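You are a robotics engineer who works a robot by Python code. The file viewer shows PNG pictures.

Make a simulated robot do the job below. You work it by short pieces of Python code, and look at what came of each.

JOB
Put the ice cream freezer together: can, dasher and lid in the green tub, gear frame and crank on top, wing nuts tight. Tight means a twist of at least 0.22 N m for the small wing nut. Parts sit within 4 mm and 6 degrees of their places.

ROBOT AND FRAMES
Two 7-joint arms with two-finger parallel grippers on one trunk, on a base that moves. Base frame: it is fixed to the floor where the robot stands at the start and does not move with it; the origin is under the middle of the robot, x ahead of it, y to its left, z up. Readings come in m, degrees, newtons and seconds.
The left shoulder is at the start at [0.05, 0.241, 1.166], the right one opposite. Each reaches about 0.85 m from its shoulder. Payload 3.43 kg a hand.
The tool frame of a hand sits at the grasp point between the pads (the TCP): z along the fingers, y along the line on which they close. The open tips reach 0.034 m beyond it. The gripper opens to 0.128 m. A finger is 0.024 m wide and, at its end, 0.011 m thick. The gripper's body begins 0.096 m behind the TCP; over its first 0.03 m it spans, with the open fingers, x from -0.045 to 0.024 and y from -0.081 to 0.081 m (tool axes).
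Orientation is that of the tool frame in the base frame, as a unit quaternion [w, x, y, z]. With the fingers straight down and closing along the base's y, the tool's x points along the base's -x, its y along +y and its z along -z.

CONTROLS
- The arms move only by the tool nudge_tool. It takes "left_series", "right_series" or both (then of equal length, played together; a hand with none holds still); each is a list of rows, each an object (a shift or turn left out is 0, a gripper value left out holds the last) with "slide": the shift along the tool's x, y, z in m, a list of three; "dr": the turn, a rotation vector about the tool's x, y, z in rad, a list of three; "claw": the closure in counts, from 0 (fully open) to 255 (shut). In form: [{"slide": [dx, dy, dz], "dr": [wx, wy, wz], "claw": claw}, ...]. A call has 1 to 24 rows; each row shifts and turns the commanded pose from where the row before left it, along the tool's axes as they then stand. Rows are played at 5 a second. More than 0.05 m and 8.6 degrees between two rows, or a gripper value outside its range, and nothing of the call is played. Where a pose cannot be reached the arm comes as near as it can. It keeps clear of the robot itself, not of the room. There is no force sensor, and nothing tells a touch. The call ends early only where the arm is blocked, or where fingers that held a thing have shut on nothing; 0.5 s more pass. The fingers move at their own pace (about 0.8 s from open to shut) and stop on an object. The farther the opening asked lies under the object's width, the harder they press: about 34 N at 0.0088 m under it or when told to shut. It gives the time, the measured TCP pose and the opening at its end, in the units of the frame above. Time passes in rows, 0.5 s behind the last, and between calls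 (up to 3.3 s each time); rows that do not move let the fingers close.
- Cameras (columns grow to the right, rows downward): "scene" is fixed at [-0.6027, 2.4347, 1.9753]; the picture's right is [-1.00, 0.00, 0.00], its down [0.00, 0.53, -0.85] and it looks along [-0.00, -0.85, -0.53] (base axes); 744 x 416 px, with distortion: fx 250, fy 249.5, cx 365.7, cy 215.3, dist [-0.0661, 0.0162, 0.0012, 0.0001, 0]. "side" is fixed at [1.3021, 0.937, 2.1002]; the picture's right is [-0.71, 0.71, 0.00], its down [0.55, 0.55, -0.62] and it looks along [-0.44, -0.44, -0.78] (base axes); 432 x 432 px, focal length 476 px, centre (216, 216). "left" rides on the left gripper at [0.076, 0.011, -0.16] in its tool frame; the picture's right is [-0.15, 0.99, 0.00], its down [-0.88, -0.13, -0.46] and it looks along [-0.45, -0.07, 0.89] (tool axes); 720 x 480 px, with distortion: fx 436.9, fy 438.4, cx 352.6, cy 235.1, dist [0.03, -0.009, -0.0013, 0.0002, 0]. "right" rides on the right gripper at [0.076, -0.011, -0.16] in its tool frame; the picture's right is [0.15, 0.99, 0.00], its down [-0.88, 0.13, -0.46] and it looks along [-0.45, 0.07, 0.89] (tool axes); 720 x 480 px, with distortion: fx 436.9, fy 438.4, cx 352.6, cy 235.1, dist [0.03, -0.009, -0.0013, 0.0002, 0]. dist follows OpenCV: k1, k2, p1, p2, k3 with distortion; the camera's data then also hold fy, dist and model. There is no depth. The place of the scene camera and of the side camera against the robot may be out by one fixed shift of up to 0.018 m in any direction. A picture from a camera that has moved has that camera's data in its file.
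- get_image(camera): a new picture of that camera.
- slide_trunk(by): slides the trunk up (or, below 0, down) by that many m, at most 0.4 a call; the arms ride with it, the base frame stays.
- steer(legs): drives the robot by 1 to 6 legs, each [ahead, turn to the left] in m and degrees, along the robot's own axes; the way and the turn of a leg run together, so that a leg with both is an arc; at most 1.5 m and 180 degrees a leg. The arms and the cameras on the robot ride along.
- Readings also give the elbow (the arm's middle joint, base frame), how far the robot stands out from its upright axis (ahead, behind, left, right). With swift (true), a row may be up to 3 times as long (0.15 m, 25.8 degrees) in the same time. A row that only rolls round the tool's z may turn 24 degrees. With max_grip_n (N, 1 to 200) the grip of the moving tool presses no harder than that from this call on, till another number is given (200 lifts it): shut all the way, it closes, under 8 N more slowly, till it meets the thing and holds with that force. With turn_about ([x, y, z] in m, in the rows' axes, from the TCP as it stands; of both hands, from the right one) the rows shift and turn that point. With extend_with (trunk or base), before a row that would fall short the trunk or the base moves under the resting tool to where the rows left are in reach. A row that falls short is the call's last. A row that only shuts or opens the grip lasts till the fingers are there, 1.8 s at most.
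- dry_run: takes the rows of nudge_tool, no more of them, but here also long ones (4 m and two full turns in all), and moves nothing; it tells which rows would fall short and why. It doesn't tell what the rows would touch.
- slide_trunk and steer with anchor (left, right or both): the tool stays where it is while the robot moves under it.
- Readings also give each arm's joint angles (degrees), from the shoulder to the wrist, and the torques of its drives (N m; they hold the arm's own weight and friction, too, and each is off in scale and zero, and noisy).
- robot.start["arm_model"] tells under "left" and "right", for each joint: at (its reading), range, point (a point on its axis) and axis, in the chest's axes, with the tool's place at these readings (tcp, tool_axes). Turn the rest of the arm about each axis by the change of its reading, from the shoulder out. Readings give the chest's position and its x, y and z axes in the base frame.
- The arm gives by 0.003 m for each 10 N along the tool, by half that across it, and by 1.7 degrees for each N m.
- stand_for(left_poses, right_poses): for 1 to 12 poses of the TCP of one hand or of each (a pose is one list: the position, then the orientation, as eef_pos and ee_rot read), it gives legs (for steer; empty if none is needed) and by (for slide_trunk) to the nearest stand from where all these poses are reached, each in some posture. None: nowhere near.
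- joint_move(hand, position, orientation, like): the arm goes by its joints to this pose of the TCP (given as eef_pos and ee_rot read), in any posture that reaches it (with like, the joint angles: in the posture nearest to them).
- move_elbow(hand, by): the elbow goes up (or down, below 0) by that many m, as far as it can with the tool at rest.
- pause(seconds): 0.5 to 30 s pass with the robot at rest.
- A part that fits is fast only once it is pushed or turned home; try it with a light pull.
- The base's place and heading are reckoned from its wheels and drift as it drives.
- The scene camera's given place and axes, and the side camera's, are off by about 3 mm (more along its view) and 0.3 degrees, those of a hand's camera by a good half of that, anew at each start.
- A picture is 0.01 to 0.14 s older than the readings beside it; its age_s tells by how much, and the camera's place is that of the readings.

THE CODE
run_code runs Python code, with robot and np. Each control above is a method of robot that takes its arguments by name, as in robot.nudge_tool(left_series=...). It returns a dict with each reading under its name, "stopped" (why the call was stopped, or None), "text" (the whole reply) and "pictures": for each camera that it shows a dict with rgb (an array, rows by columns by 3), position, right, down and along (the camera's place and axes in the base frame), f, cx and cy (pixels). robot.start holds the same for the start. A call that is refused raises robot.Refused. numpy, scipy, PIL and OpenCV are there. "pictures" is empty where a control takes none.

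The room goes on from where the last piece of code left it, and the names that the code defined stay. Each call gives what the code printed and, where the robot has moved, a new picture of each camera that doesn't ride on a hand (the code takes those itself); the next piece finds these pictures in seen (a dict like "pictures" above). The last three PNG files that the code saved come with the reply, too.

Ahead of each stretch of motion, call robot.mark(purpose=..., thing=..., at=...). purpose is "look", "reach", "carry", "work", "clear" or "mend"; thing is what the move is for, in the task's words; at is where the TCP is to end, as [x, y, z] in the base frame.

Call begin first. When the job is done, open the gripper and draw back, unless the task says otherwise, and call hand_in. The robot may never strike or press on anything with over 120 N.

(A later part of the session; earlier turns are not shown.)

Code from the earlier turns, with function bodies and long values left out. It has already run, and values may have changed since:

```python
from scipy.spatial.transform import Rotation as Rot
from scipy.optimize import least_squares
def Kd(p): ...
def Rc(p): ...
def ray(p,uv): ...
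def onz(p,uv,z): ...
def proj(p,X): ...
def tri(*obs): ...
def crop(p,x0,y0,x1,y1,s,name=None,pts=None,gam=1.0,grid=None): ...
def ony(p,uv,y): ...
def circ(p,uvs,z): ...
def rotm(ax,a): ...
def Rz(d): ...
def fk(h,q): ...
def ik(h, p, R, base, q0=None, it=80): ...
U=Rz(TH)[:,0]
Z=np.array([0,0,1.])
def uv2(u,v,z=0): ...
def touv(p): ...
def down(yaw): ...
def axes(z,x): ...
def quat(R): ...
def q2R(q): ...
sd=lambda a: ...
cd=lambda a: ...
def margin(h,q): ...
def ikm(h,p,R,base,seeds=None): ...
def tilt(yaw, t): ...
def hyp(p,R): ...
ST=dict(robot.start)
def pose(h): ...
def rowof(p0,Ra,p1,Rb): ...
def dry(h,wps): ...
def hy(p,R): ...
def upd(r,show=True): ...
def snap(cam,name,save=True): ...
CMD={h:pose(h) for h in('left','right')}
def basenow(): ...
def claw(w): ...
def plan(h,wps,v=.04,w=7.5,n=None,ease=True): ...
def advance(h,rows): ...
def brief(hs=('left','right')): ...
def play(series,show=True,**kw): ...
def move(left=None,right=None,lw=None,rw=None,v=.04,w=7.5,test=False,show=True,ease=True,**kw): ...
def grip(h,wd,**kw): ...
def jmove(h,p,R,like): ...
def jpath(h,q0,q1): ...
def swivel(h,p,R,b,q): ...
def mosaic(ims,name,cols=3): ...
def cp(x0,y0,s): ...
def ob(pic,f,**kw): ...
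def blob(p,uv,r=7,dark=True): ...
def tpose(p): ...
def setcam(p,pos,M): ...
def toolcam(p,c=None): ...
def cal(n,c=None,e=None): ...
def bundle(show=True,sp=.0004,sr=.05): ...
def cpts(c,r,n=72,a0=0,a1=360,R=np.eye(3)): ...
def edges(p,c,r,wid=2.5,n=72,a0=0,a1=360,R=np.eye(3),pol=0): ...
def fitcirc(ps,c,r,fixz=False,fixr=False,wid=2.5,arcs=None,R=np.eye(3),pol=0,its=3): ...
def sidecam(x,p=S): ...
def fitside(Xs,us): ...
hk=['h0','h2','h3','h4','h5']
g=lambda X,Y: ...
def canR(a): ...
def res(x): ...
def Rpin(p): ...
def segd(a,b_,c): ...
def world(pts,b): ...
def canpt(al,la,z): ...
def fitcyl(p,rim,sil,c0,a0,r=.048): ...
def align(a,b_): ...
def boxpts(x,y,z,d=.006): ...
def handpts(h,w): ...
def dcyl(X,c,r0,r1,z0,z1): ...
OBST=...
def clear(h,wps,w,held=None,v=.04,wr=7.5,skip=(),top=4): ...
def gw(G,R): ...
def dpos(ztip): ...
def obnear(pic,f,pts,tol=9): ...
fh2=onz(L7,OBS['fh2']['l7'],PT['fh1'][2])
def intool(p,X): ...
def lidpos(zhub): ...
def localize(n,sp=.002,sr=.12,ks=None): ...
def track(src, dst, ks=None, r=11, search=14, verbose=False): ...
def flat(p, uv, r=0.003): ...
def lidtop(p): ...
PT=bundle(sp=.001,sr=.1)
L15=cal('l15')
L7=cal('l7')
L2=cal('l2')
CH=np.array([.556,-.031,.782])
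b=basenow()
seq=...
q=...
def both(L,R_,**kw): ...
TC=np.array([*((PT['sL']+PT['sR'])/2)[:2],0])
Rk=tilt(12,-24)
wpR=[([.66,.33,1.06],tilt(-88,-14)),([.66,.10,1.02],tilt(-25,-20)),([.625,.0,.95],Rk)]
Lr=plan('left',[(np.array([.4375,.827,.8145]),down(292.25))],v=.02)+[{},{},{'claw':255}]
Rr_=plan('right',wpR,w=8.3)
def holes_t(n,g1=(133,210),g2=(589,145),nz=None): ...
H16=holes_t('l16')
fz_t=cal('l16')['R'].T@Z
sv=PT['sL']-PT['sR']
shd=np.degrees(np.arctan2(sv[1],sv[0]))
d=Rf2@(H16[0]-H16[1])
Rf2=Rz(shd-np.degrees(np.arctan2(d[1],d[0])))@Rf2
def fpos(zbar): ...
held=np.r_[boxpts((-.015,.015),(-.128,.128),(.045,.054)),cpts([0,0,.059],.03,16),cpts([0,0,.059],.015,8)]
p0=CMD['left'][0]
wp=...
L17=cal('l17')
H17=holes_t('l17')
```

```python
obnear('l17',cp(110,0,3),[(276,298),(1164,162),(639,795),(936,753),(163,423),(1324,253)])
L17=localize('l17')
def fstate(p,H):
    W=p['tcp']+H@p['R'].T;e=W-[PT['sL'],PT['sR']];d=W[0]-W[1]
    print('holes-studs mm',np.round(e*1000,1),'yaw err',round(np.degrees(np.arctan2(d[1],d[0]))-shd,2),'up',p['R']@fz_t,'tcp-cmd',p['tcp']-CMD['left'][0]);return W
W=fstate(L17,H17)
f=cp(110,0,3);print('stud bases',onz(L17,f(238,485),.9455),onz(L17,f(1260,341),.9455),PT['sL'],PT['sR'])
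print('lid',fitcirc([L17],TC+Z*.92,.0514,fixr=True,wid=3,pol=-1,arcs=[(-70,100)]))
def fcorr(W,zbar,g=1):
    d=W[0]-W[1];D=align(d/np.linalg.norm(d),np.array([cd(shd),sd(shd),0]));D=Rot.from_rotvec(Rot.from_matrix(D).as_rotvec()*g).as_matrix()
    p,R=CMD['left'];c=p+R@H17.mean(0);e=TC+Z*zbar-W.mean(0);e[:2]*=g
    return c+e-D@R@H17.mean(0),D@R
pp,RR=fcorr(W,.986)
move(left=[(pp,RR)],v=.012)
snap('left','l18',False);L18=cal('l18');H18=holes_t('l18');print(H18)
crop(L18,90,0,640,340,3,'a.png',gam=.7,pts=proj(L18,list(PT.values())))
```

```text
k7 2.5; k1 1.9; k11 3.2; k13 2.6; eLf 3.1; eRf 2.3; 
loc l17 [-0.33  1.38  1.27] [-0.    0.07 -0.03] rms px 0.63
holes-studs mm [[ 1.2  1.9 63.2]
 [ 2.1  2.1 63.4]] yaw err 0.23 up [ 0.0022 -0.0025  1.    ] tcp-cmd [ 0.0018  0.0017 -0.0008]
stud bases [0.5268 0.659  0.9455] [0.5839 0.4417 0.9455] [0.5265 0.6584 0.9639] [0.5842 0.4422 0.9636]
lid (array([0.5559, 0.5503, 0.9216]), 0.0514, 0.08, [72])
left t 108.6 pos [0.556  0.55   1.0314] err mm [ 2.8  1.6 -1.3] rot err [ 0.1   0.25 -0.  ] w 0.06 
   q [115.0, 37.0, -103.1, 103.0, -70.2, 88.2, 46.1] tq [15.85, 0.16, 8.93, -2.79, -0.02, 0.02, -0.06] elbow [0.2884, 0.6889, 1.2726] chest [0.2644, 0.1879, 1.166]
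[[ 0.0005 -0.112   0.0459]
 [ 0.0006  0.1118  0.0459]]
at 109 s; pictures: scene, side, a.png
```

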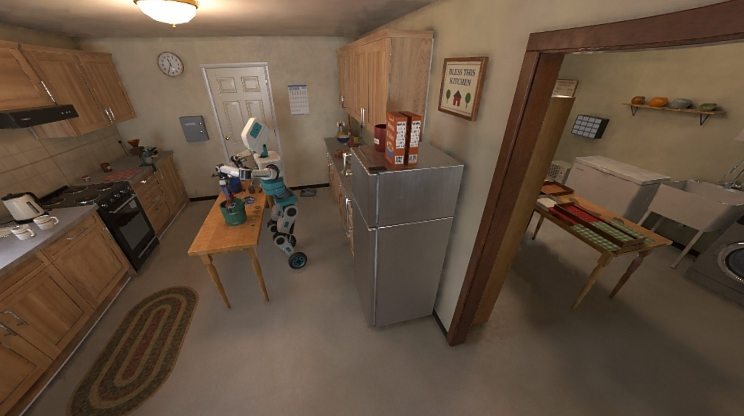

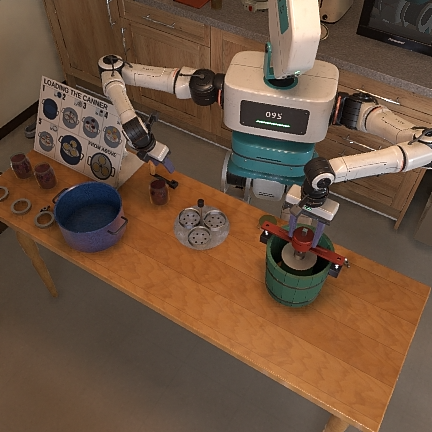

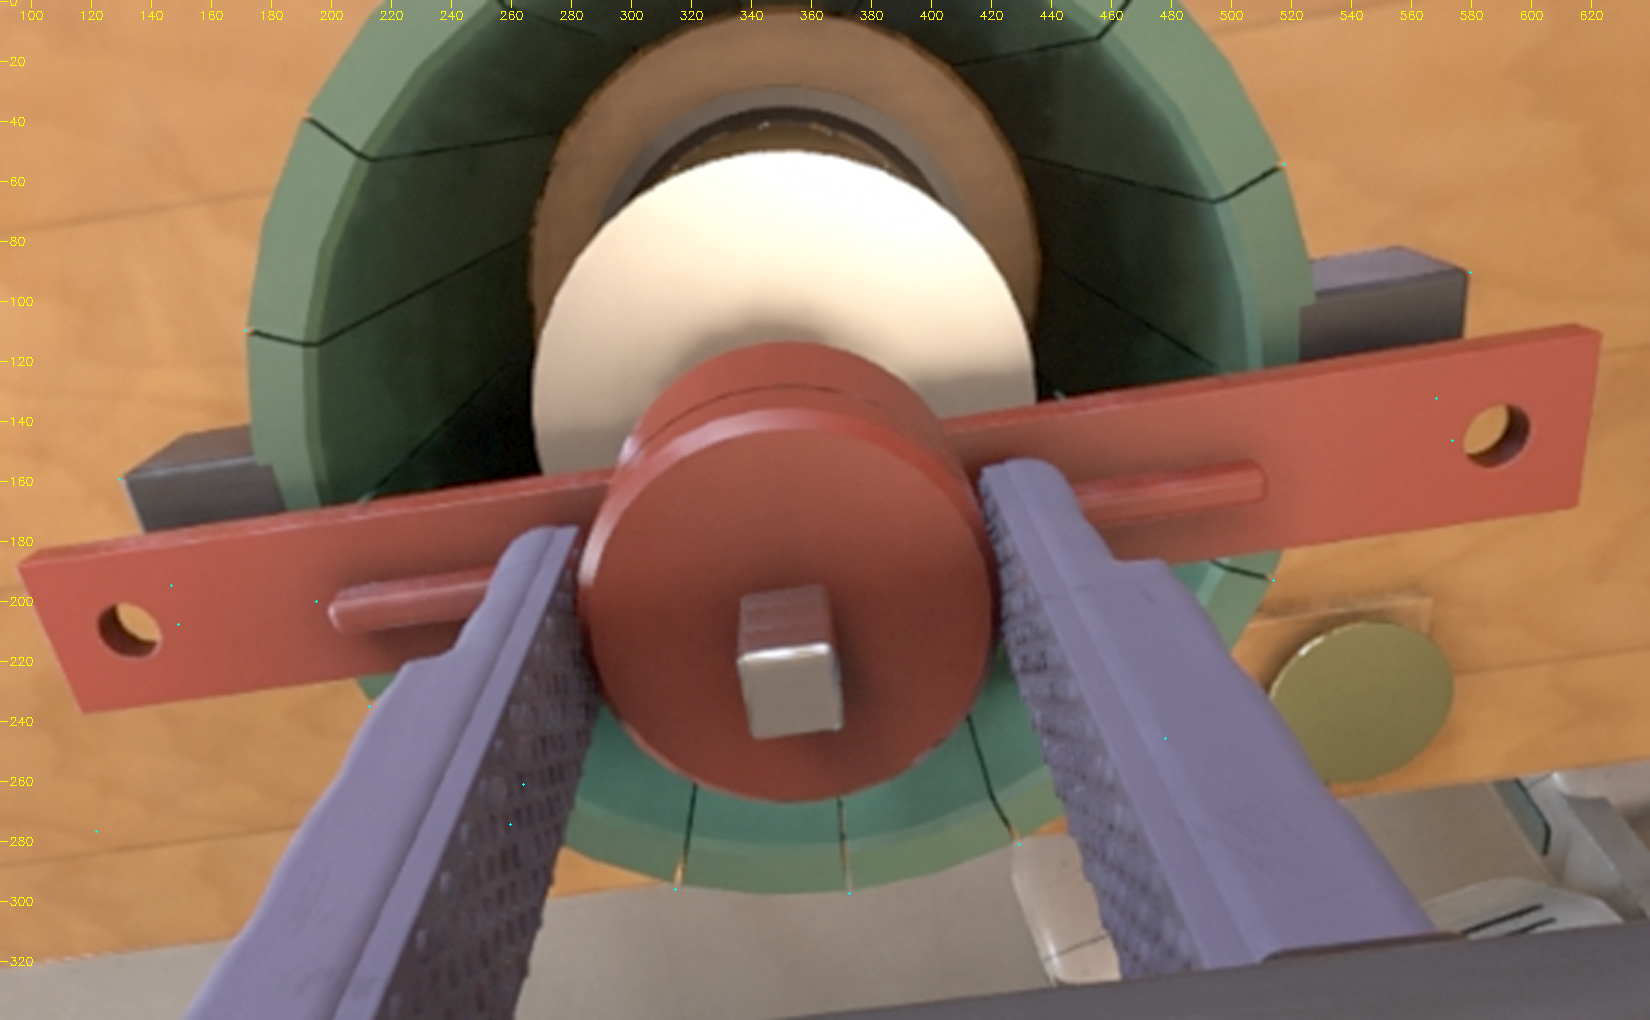

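```python
obnear('l18',cp(90,0,3),[(247,330),(1284,164),(677,888),(847,891),(1018,841),(1273,578),(121,479),(1469,269)])
L18=localize('l18');W=fstate(L18,H18)
pp,RR=fcorr(W,.986)
print(pp-CMD['left'][0])
move(left=[(pp-Z*.004,RR),(pp-Z*.024,RR)],v=.004)
snap('left','l19',False);L19=track('l18','l19');H19=holes_t('l19');print(H19);W=fstate(L19,H17)
crop(L19,70,0,660,340,3,'a.png',gam=.7,pts=proj(L19,list(PT.values())))
```

```text
k7 0.6; k1 0.2; k11 0.7; k12 1.3; k13 1.3; k15 0.7; eLf 0.5; eRf 1.2; 
loc l18 [-0.06  0.1   0.62] [-0.04  0.04 -0.04] rms px 0.4
holes-studs mm [[-0.1 -0.7 19.9]
 [-1.1 -1.  20.3]] yaw err -0.26 up [ 0.0014 -0.0019  1.    ] tcp-cmd [ 0.0012  0.0008 -0.0028]
[0.0006 0.0009 0.0021]
left t 110.3 pos [0.5544 0.5501 1.0102] err mm [ 0.7  0.9 -0.5] rot err [-0.16  0.21  0.33] w 0.06 
   q [112.9, 37.3, -104.2, 104.0, -72.3, 86.0, 46.9] tq [15.48, 0.25, 8.93, -2.41, -0.17, -0.09, -0.03] elbow [0.2919, 0.6925, 1.2632] chest [0.2645, 0.188, 1.166]
['k1', 'k7', 'k11', 'k15', 'eRf', 'eLf', 'k12', 'k13']
loc l19 [ 0.36 -0.37 -0.31] [-0.04 -0.   -0.08] rms px 0.56
[[ 0.0001 -0.1114  0.0454]
 [ 0.001   0.1124  0.0457]]
holes-studs mm [[-1.   0.1 -1.7]
 [ 0.2  0.4 -1.1]] yaw err 0.3 up [ 0.0029 -0.0006  1.    ] tcp-cmd [ 0.0009  0.0012 -0.0025]
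at 110 s; pictures: scene, side, a.png
```

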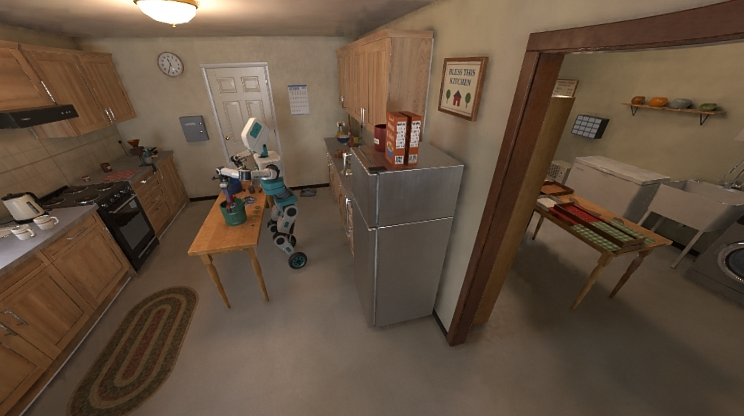

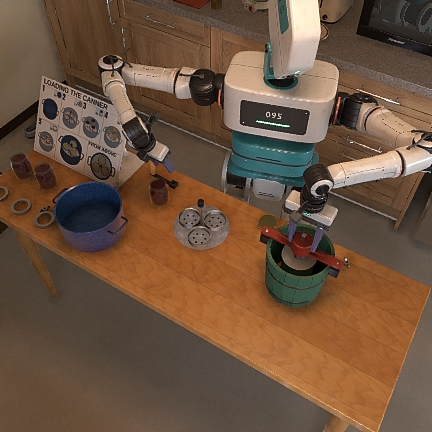

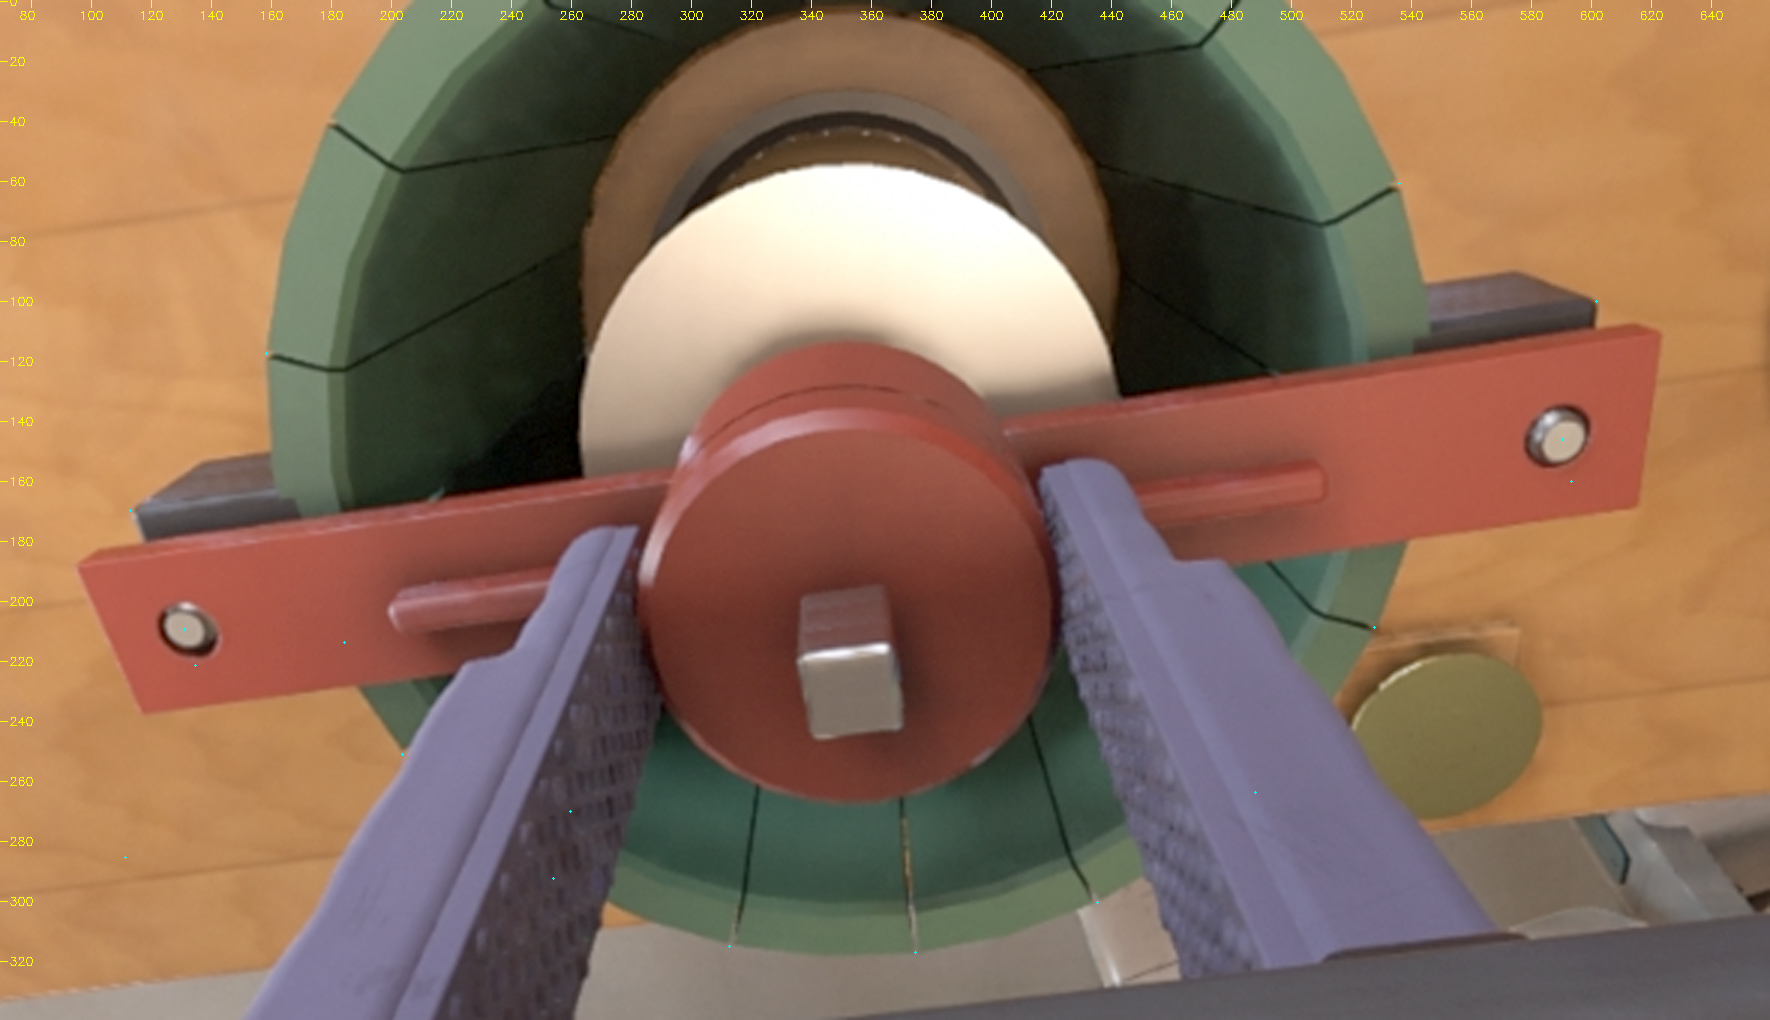

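```python
robot.mark(purpose='work',thing='gear frame',at=list(CMD['left'][0]-Z*.011))
pf=CMD['left'][0].copy()
move(left=[(pf-Z*.021,None)],v=.005)
snap('left','l20',False);L20=track('l18','l20');W=fstate(L20,H17)
crop(L20,70,0,660,340,3,'a.png',gam=.7,pts=proj(L20,np.r_[list(PT.values()),cpts(W[0],.0048,12),cpts(W[1],.0048,12)]))
```

```text
left t 111.8 pos [0.5547 0.5485 0.999 ] err mm [ 1.  -0.7  9.3] rot err [-0.11 -0.13  0.21] w 0.06 
   q [111.5, 37.5, -104.6, 104.5, -73.7, 84.7, 47.3] tq [6.98, -1.31, 2.21, -0.23, -0.12, -0.75, 0.04] elbow [0.2877, 0.6918, 1.2567] chest [0.2628, 0.1863, 1.1664]
['k1', 'k7', 'k11', 'eLf', 'k13']
loc l20 [-1.56 -1.16 -0.32] [-0.06  0.02  0.04] rms px 0.37
holes-studs mm [[ -0.8  -1.1 -12.7]
 [  0.3  -0.8 -12.1]] yaw err 0.27 up [-0.0015 -0.0016  1.    ] tcp-cmd [ 0.0008 -0.0001  0.0075]
at 112 s; pictures: scene, side, a.png
```

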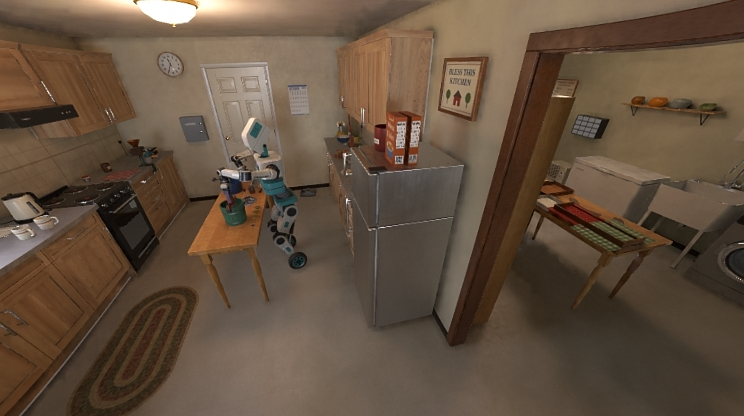

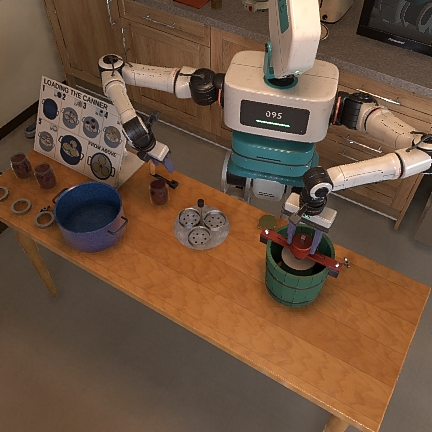

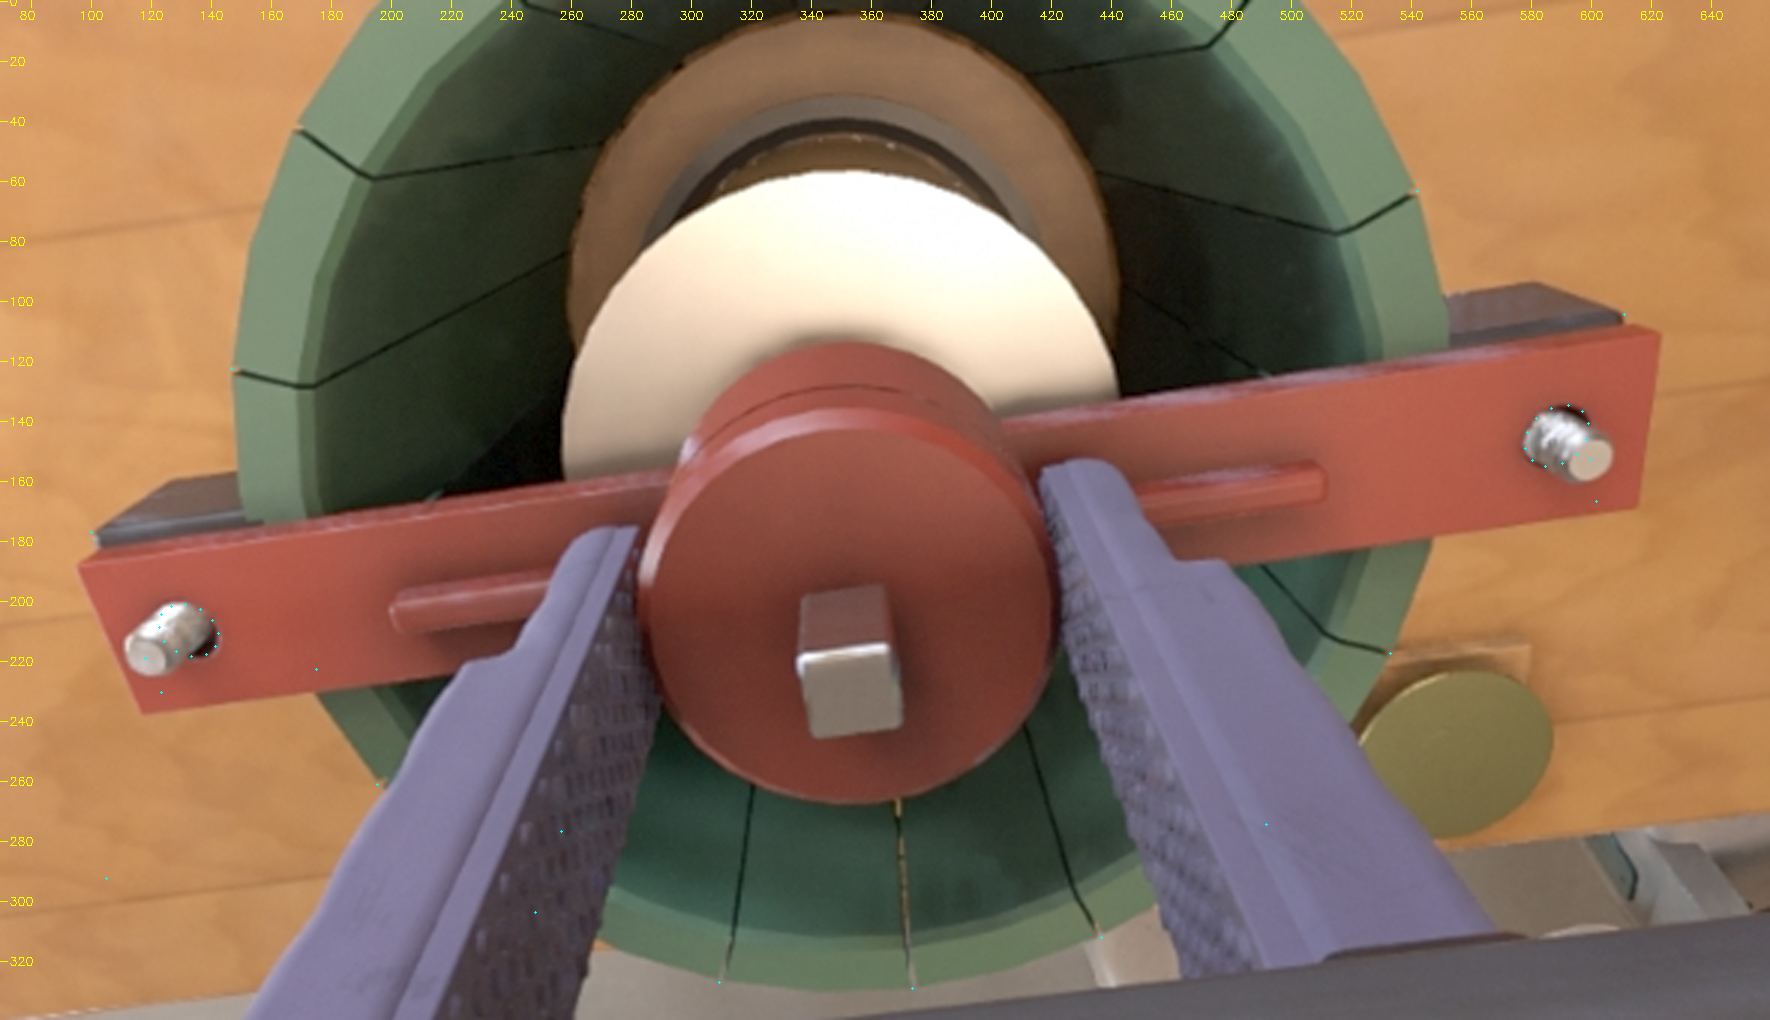

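```python
robot.mark(purpose='clear',thing='gear frame',at=list(pf+Z*.06))
play({'left':[dict(rowof(*CMD['left'],pf-Z*.012,CMD['left'][1]),claw=claw(.08)),{},{}]},show=False)
move(left=[(pf+Z*.06,None)],v=.03)
snap('left','l21');L21=track('l17','l21')
R25=cal('r25');crop(R25,155,55,375,295,5,'a.png',gam=.6)
f=cp(280,0,4);L7=cal('l7');a,b_=onz(L7,f(1170,121),.772),onz(L7,f(1048,262),.772);print(a,b_,np.degrees(np.arctan2(*(b_-a)[[1,0]])))
R10=cal('r10');g=cp(80,0,3);print(tri((L7,f(1170,121)),(R10,g(58,580))),tri((L7,f(1048,262)),(R10,g(50,455))))
mosaic([crop(L7,530,20,585,75,9),crop(R10,75,140,130,205,9),crop(cal('r24'),145,195,195,245,9)],'b.png')
```

```text
left t 113.7 pos [0.553  0.5481 1.0727] err mm [-0.7 -1.1  2. ] rot err [-0.1  -0.25  0.21] w 0.0796 
   q [118.6, 36.4, -101.0, 100.2, -66.5, 92.2, 45.2] tq [12.58, -0.63, 6.51, -2.99, -0.01, 0.01, -0.07] elbow [0.2839, 0.6823, 1.2864] chest [0.2628, 0.1865, 1.1656]
['k1', 'k7', 'k13']
loc l21 [-0.58 -0.1   1.57] [-0.03  0.07  0.  ] rms px 0.61
[0.3619 0.6122 0.772 ] [0.3833 0.6444 0.772 ] 56.44245279612775
(array([0.3635, 0.6136, 0.7757]), [array([-0.2,  0.1]), array([-0.1,  0.1])]) (array([0.3808, 0.6428, 0.7699]), [array([ 2.2, -1.1]), array([ 1.5, -2.1])])
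at 114 s; pictures: scene, side, l21.png, a.png, b.png
```

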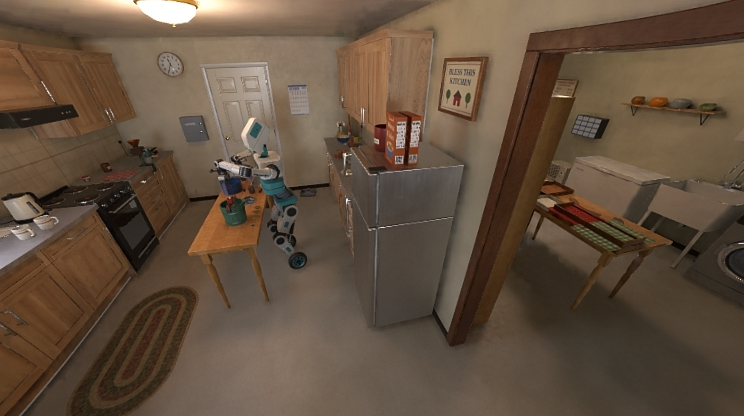

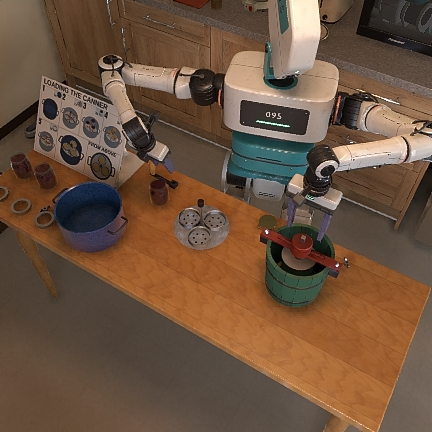

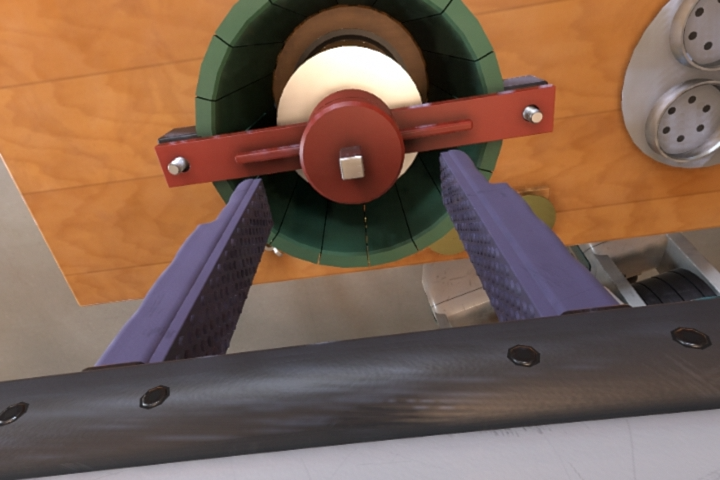

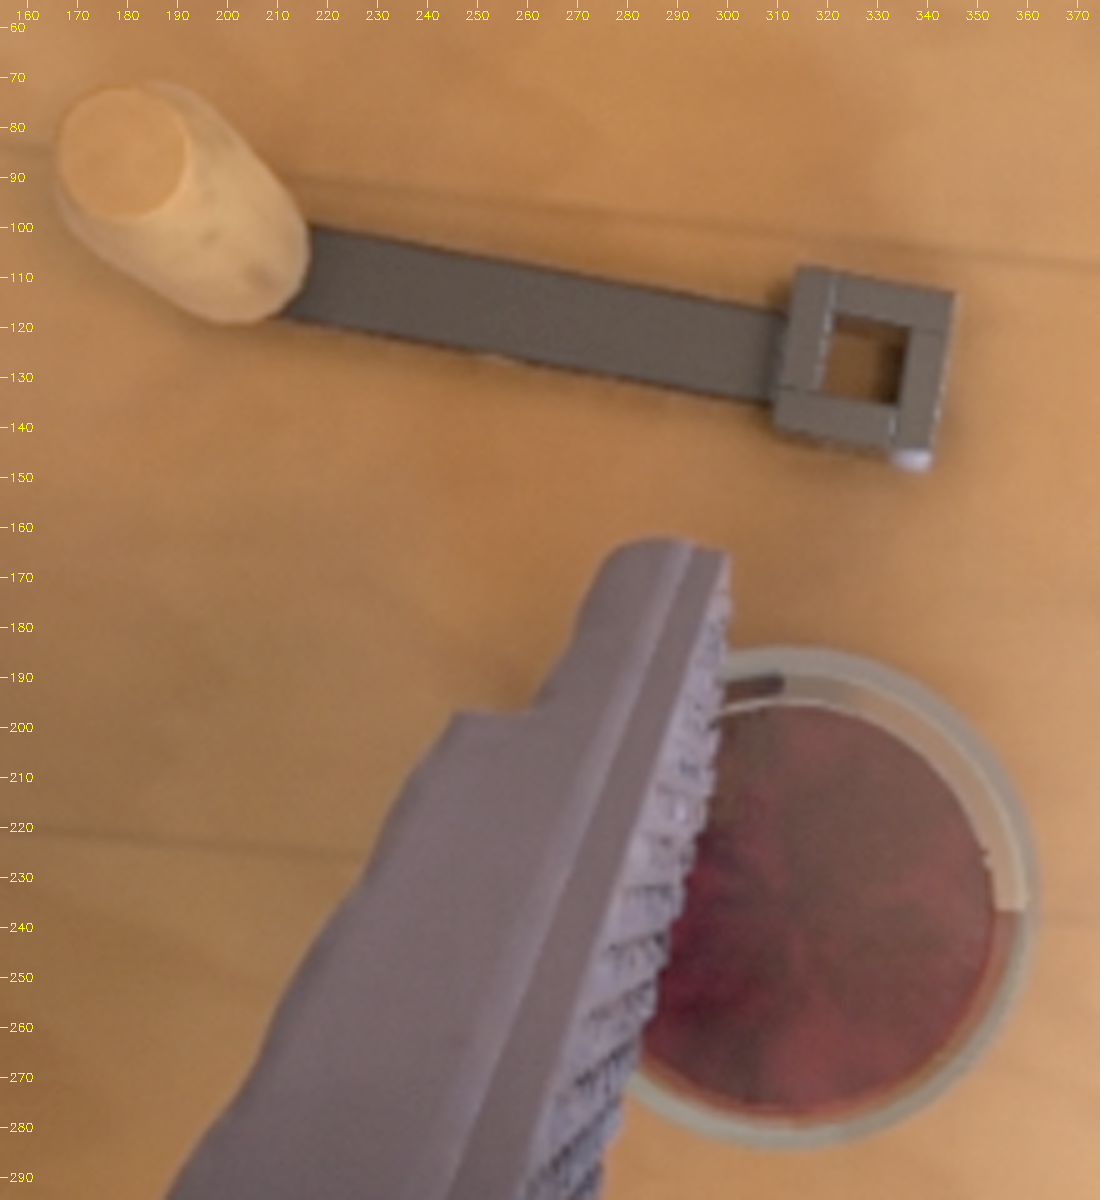

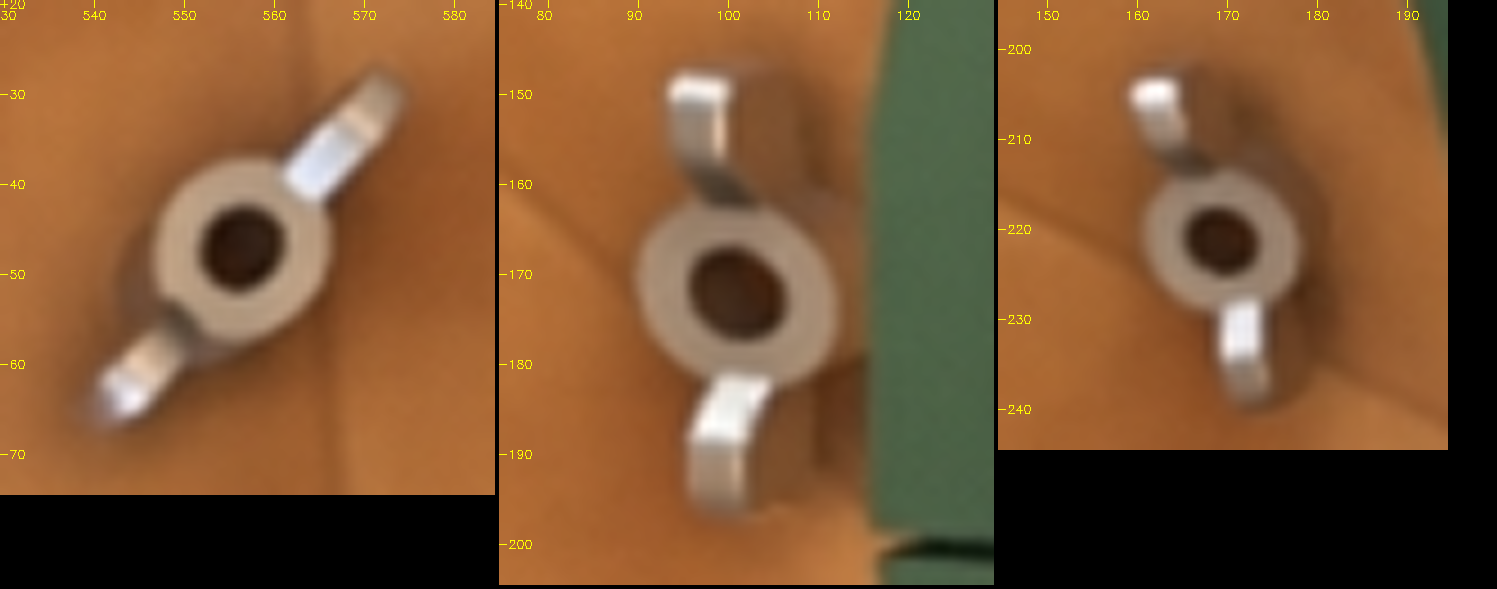

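```python
# tie the start pictures to the present frame by the rack holes
R0c=cal('r0')
h25=[(563,219),(584.5,211),(601,226),(596,249),(574.5,257),(558,242)]
h25=[blob(R25,u,7.5) for u in h25];h25b=[blob(R25,u,7.5) for u in [(542,321),(563,314),(579.5,329),(575,351),(554,358)]]
obnear('r25',None,h25b,8);R25=localize('r25')
zr=np.mean([PT[k][2] for k in hk]);X25=onz(R25,np.array(h25+h25b),zr)
h0=[blob(R0c,u,5) for u in [(476.4,264),(489.2,270.7),(487.2,284),(472.8,290.4),(460.3,284.2),(461.8,271),(468.4,321),(480.2,327),(478.6,338.6)]]
X0=onz(R0c,np.array(h0),zr);j=np.linalg.norm(X0[:,None]+[-.004,.004,0]-X25[None],axis=2).argmin(1);print(j,X25[j]-X0)
s=least_squares(lambda x:((X0-X0.mean(0))@Rz(x[2]).T+X0.mean(0)+[x[0],x[1],0]-X25[j]).ravel(),[0,0,0]);print(s.x)
R0t=setcam(R0c,Rz(s.x[2])@(R0c['position']-X0.mean(0))+X0.mean(0)+[s.x[0],s.x[1],0],Rc(R0c)@Rz(s.x[2]).T)
f=cp(155,55,5);g=cp(170,215,7)
print('hub',tri((R25,f(865.5,359.5)),(R0t,g(869,267))),'handle',tri((R25,f(123,152)),(R0t,g(202,430))))
for z in(.77,.775,.78):
    c=onz(R25,np.array([f(797,264),f(958,292),f(930,456),f(772,427)]),z);c0=onz(R0t,np.array([g(790,204),g(947,199),g(945,328),g(799,332)]),z)
    print(z,c.mean(0),np.linalg.norm(c-np.roll(c,1,0),axis=1),np.linalg.norm(c0-np.roll(c0,1,0),axis=1))
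for z in(.758,.762,.766):
    a=onz(R25,np.array([f(307,221),f(787,313),f(285,317),f(772,402)]),z);a0=onz(R0t,np.array([g(360,208),g(785,200),g(365,281),g(793,271)]),z)
    d=a[1]+a[3]-a[0]-a[2];print(z,np.degrees(np.arctan2(d[1],d[0])),a@U,a0@U)
print('jar',circ(R25,[f(790,645),f(1040,890),f(790,1150),f(960,710),f(640,1095)],.85))
```

```text
h0 1.7; h3 1.7; h5 1.6; h4 2.0; 
loc r25 [-0.6   1.31  0.  ] [0.01 0.01 0.02] rms px 0.14
[1 2 3 4 5 0 7 8 9] [[-0.0103  0.0063  0.    ]
 [-0.0108  0.0063  0.    ]
 [-0.0109  0.0065  0.    ]
 [-0.0106  0.0068  0.    ]
 [-0.0104  0.0069  0.    ]
 [-0.0103  0.0068  0.    ]
 [-0.0075  0.0088  0.    ]
 [-0.0114  0.0075  0.    ]
 [-0.0118  0.0078  0.    ]]
[-0.0104  0.0071  0.9999]
hub (array([ 0.5583, -0.0339,  0.7769]), [array([-0.2, -0.1]), array([0.1, 0. ])]) handle (array([ 0.5766, -0.1326,  0.8254]), [array([-0.7, -0.2]), array([ 0.4, -0.1])])
0.77 [ 0.5572 -0.0343  0.77  ] [0.0262 0.0263 0.0266 0.026 ] [0.0259 0.0274 0.0261 0.0261]
0.775 [ 0.5581 -0.034   0.775 ] [0.0258 0.0259 0.0262 0.0256] [0.0256 0.0271 0.0258 0.0258]
0.78 [ 0.559  -0.0337  0.78  ] [0.0255 0.0256 0.0259 0.0252] [0.0253 0.0268 0.0255 0.0255]
0.758 100.5718978303486 [0.5178 0.5233 0.5335 0.5381] [0.5235 0.5284 0.5383 0.5429]
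0.762 100.57189783034872 [0.5187 0.5241 0.5343 0.5388] [0.5215 0.5263 0.5362 0.5407]
0.766 100.5718978303486 [0.5195 0.525  0.535  0.5394] [0.5194 0.5242 0.534  0.5385]
jar (array([ 0.6383, -0.0152]), np.float64(0.032), np.float64(0.00022))
at 114 s; pictures: none, as the robot has not moved
```

```python
OBST['jar']=([.638,-.015],0,.036,.755,.852);OBST.pop('shaft');OBST['housing']=(TC,0,.03,.94,.986);OBST['drive']=(TC,0,.008,.98,1.007);OBST['handle']=([.5766,-.1326],0,.012,.755,.826)
CH=np.array([.5583,-.0339,.7765])
def kpose(dz,t,c=None):
    R=tilt(10.6,-t);return (CH if c is None else c)+Z*(dz-.004)-R[:,2]*.0295,R
wpR=[(kpose(.10,28)[0]+U*.012,kpose(.1,28)[1]),kpose(.038,26)]
clear('right',wpR+[kpose(.018,20),kpose(0,16)],.045,v=.01)
print(dry('right',wpR+[kpose(.018,20),kpose(0,16),kpose(.018,20),kpose(.038,26),wpR[0]]))
NL=PT['nutL'].copy();Rn=down(237)
wpL=[([.47,.585,1.07],down(212)),([.385,.62,1.0],down(230)),([NL[0],NL[1],.90],Rn),([NL[0],NL[1],.835],Rn)]
clear('left',wpL+[([NL[0],NL[1],.79],Rn)],.04)
robot.mark(purpose='reach',thing='crank',at=list(kpose(0,16)[0]))
move(left=wpL,right=wpR,lw=.036,rw=.045)
snap('left','l22');snap('right','r26');R26=cal('r26');print(R26['tcp']-CMD['right'][0])
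crop(R26,220,130,440,330,5,'a.png',gam=.6,pts=proj(R26,[CH]))
```

```text
19 rows [(('finger', 'table'), (0.0099, 18)), (('finger', 'jar'), (0.0133, 16)), (('body', 'jar'), (0.0287, 18)), (('finger', 'handle'), (0.0489, 18))]
every row is in reach
12 rows [(('finger', 'table'), (0.001, 11)), (('finger', 'drive'), (0.0297, 0)), (('body', 'tub'), (0.0308, 9)), (('finger', 'housing'), (0.0505, 1))]
left t 116.2 pos [0.3725 0.6279 0.8334] err mm [ 0.3  0.7 -1.6] rot err [-0.01  0.26 -0.13] w 0.0358 
   q [101.7, 74.1, -124.3, 128.2, -101.9, 70.3, 80.0] tq [7.41, -0.77, 5.32, 1.2, -0.14, -0.03, -0.03] elbow [0.1078, 0.72, 1.1757] chest [0.2637, 0.1875, 1.1656]
right t 116.2 pos [ 0.5691 -0.0326  0.8404] err mm [-1.9 -1.1  3.4] rot err [-0.31  0.09 -0.17] w 0.0453 
   q [61.8, 98.9, -92.6, 136.4, -86.7, 80.0, -123.7] tq [2.51, 3.98, 4.49, 2.06, 0.4, 0.17, 0.0] elbow [0.5767, -0.2629, 1.1806] chest [0.2637, 0.1875, 1.1656]
[-0.0027  0.      0.002 ]
at 116 s; pictures: scene, side, l22.png, r26.png, a.png
```

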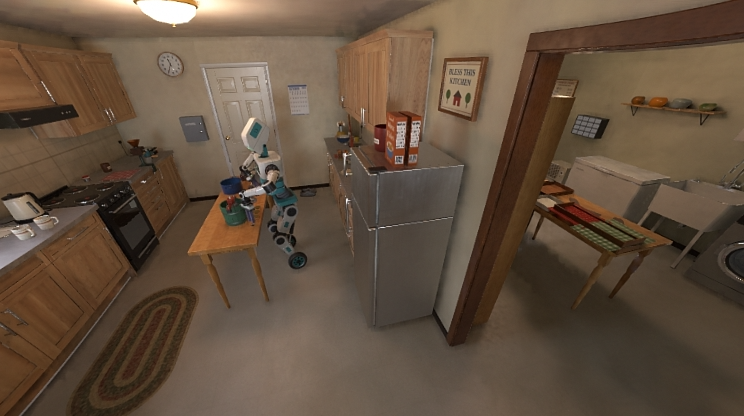

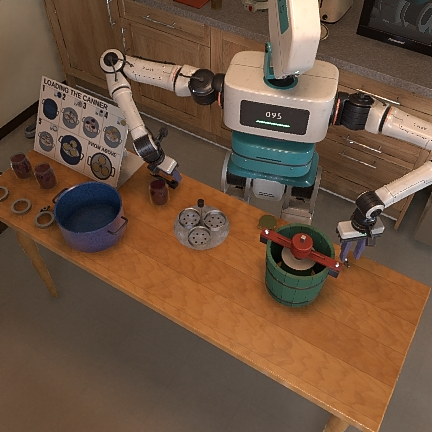

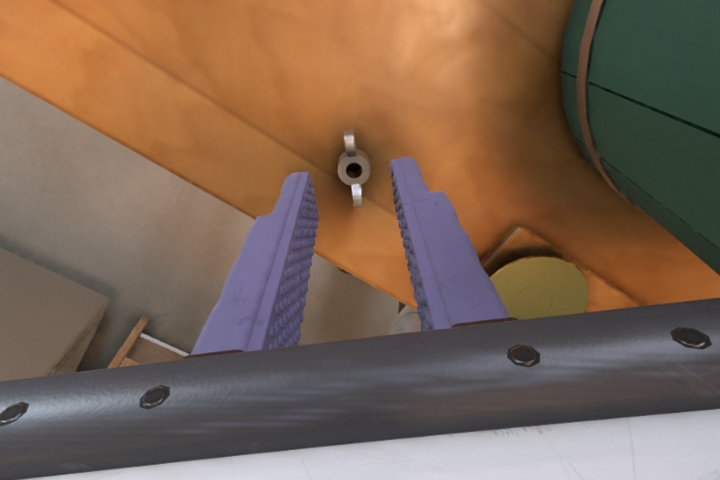

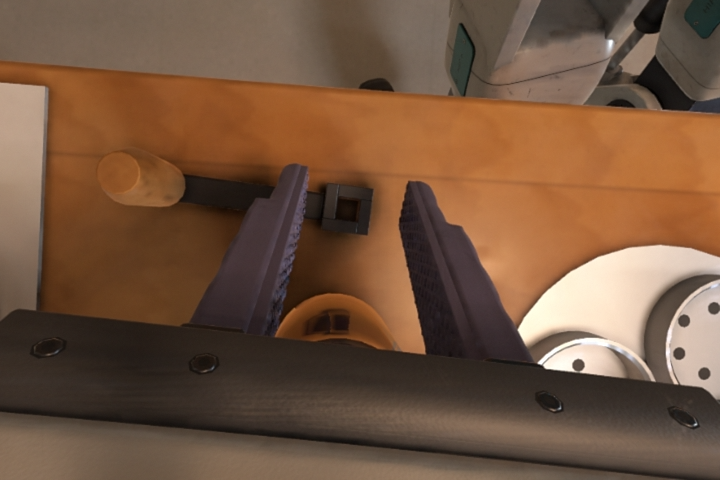

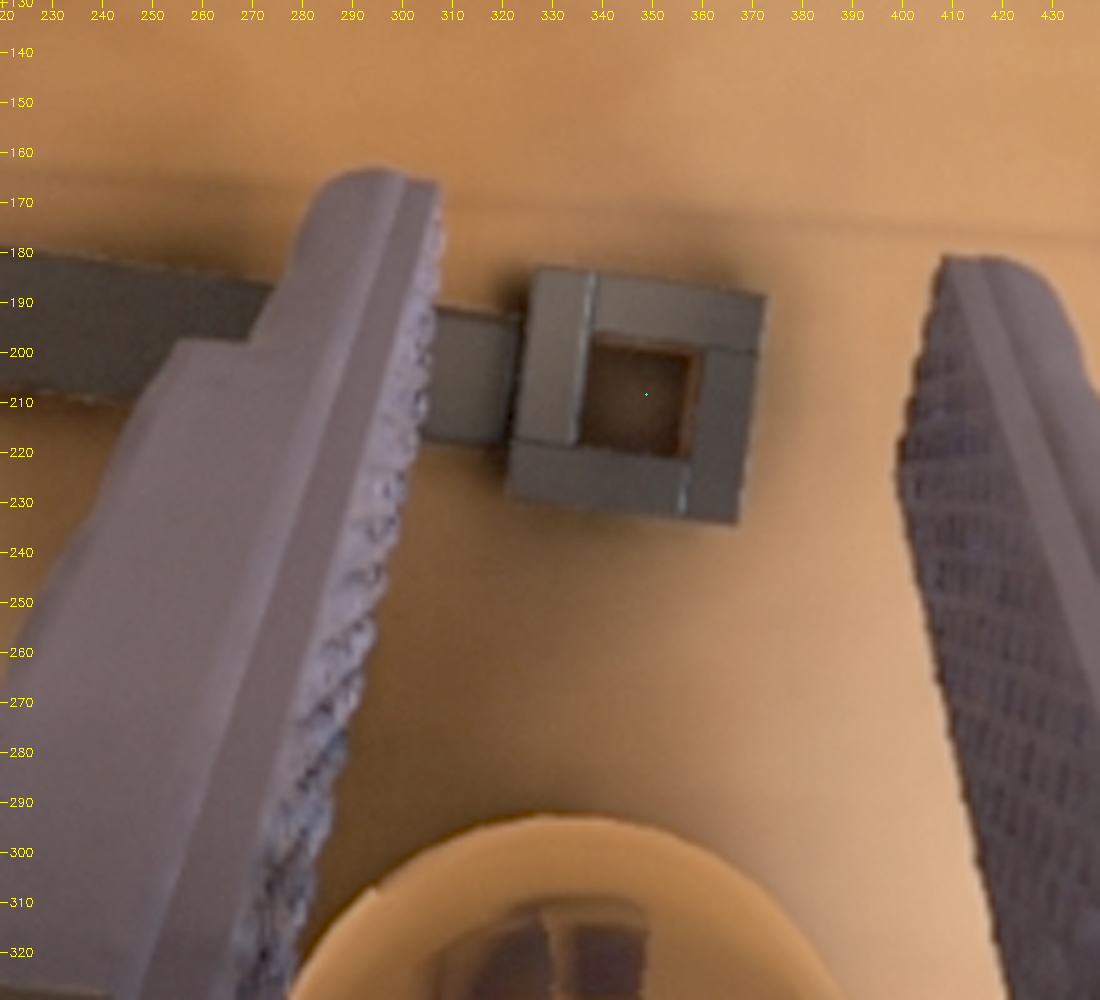

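```python
f=cp(220,130,5);cs=np.array([f(533,265),f(768,294),f(738,527),f(506,495)])
for z in(.774,.7765,.779):
    c=onz(R26,cs,z);print(z,c.mean(0),np.linalg.norm(c-np.roll(c,1,0),axis=1).mean(),np.degrees(np.arctan2(*(c[1]+c[2]-c[0]-c[3])[[1,0]])))
CH2=onz(R26,cs,.7765).mean(0)-np.array([-.0025,0,.0018])
move(right=[kpose(.018,20,CH2),kpose(0,16,CH2)],v=.01,w=3,rw=.040)
play({'right':[{'claw':255},{}]})
snap('right','r27',False);R27=cal('r27')
robot.mark(purpose='carry',thing='crank',at=list(TC+Z*1.03))
move(right=[kpose(.006,16.5,CH2),kpose(.02,20,CH2),kpose(.04,26,CH2)],v=.012,w=4)
snap('right','r28',False);R28=cal('r28')
mosaic([crop(R27,40,110,440,290,4,gam=.6),crop(R28,40,110,440,290,4,gam=.6)],'a.png',1)
```

```text
0.774 [ 0.5586 -0.0348  0.774 ] 0.02594942981975372 100.72309844770776
0.7765 [ 0.5587 -0.0349  0.7765] 0.025681776696393918 100.7230984477078
0.779 [ 0.5588 -0.0349  0.779 ] 0.0254141235730341 100.72309844770786
right t 117.5 pos [ 0.5684 -0.0342  0.8044] err mm [-0.8 -0.8  5.3] rot err [-0.29  0.25 -0.14] w 0.0403 
   q [57.0, 100.9, -97.8, 140.9, -103.6, 68.0, -118.0] tq [2.04, 5.2, 3.92, 2.49, 0.27, 0.08, 0.04] elbow [0.5696, -0.2713, 1.1844] chest [0.2637, 0.1874, 1.1656]
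right t 118.5 pos [ 0.5684 -0.0347  0.8041] err mm [-0.8 -1.3  5. ] rot err [-0.29  0.25 -0.14] w 0.0257 
   q [57.1, 100.9, -97.8, 140.7, -103.4, 68.0, -118.2] tq [2.26, 5.16, 3.97, 2.35, 0.28, 0.16, 0.04] elbow [0.5696, -0.2713, 1.1844] chest [0.2637, 0.1874, 1.1656]
right t 119.9 pos [ 0.5731 -0.0326  0.8414] err mm [-0.8 -0.1  4.2] rot err [-0.07 -0.11  0.26] w 0.0257 
   q [60.5, 99.1, -90.8, 136.0, -86.2, 80.1, -124.6] tq [3.26, 4.2, 4.82, 1.8, 0.41, 0.38, 0.2] elbow [0.5774, -0.2654, 1.1808] chest [0.2638, 0.1874, 1.1656]
at 120 s; pictures: scene, side, a.png
```

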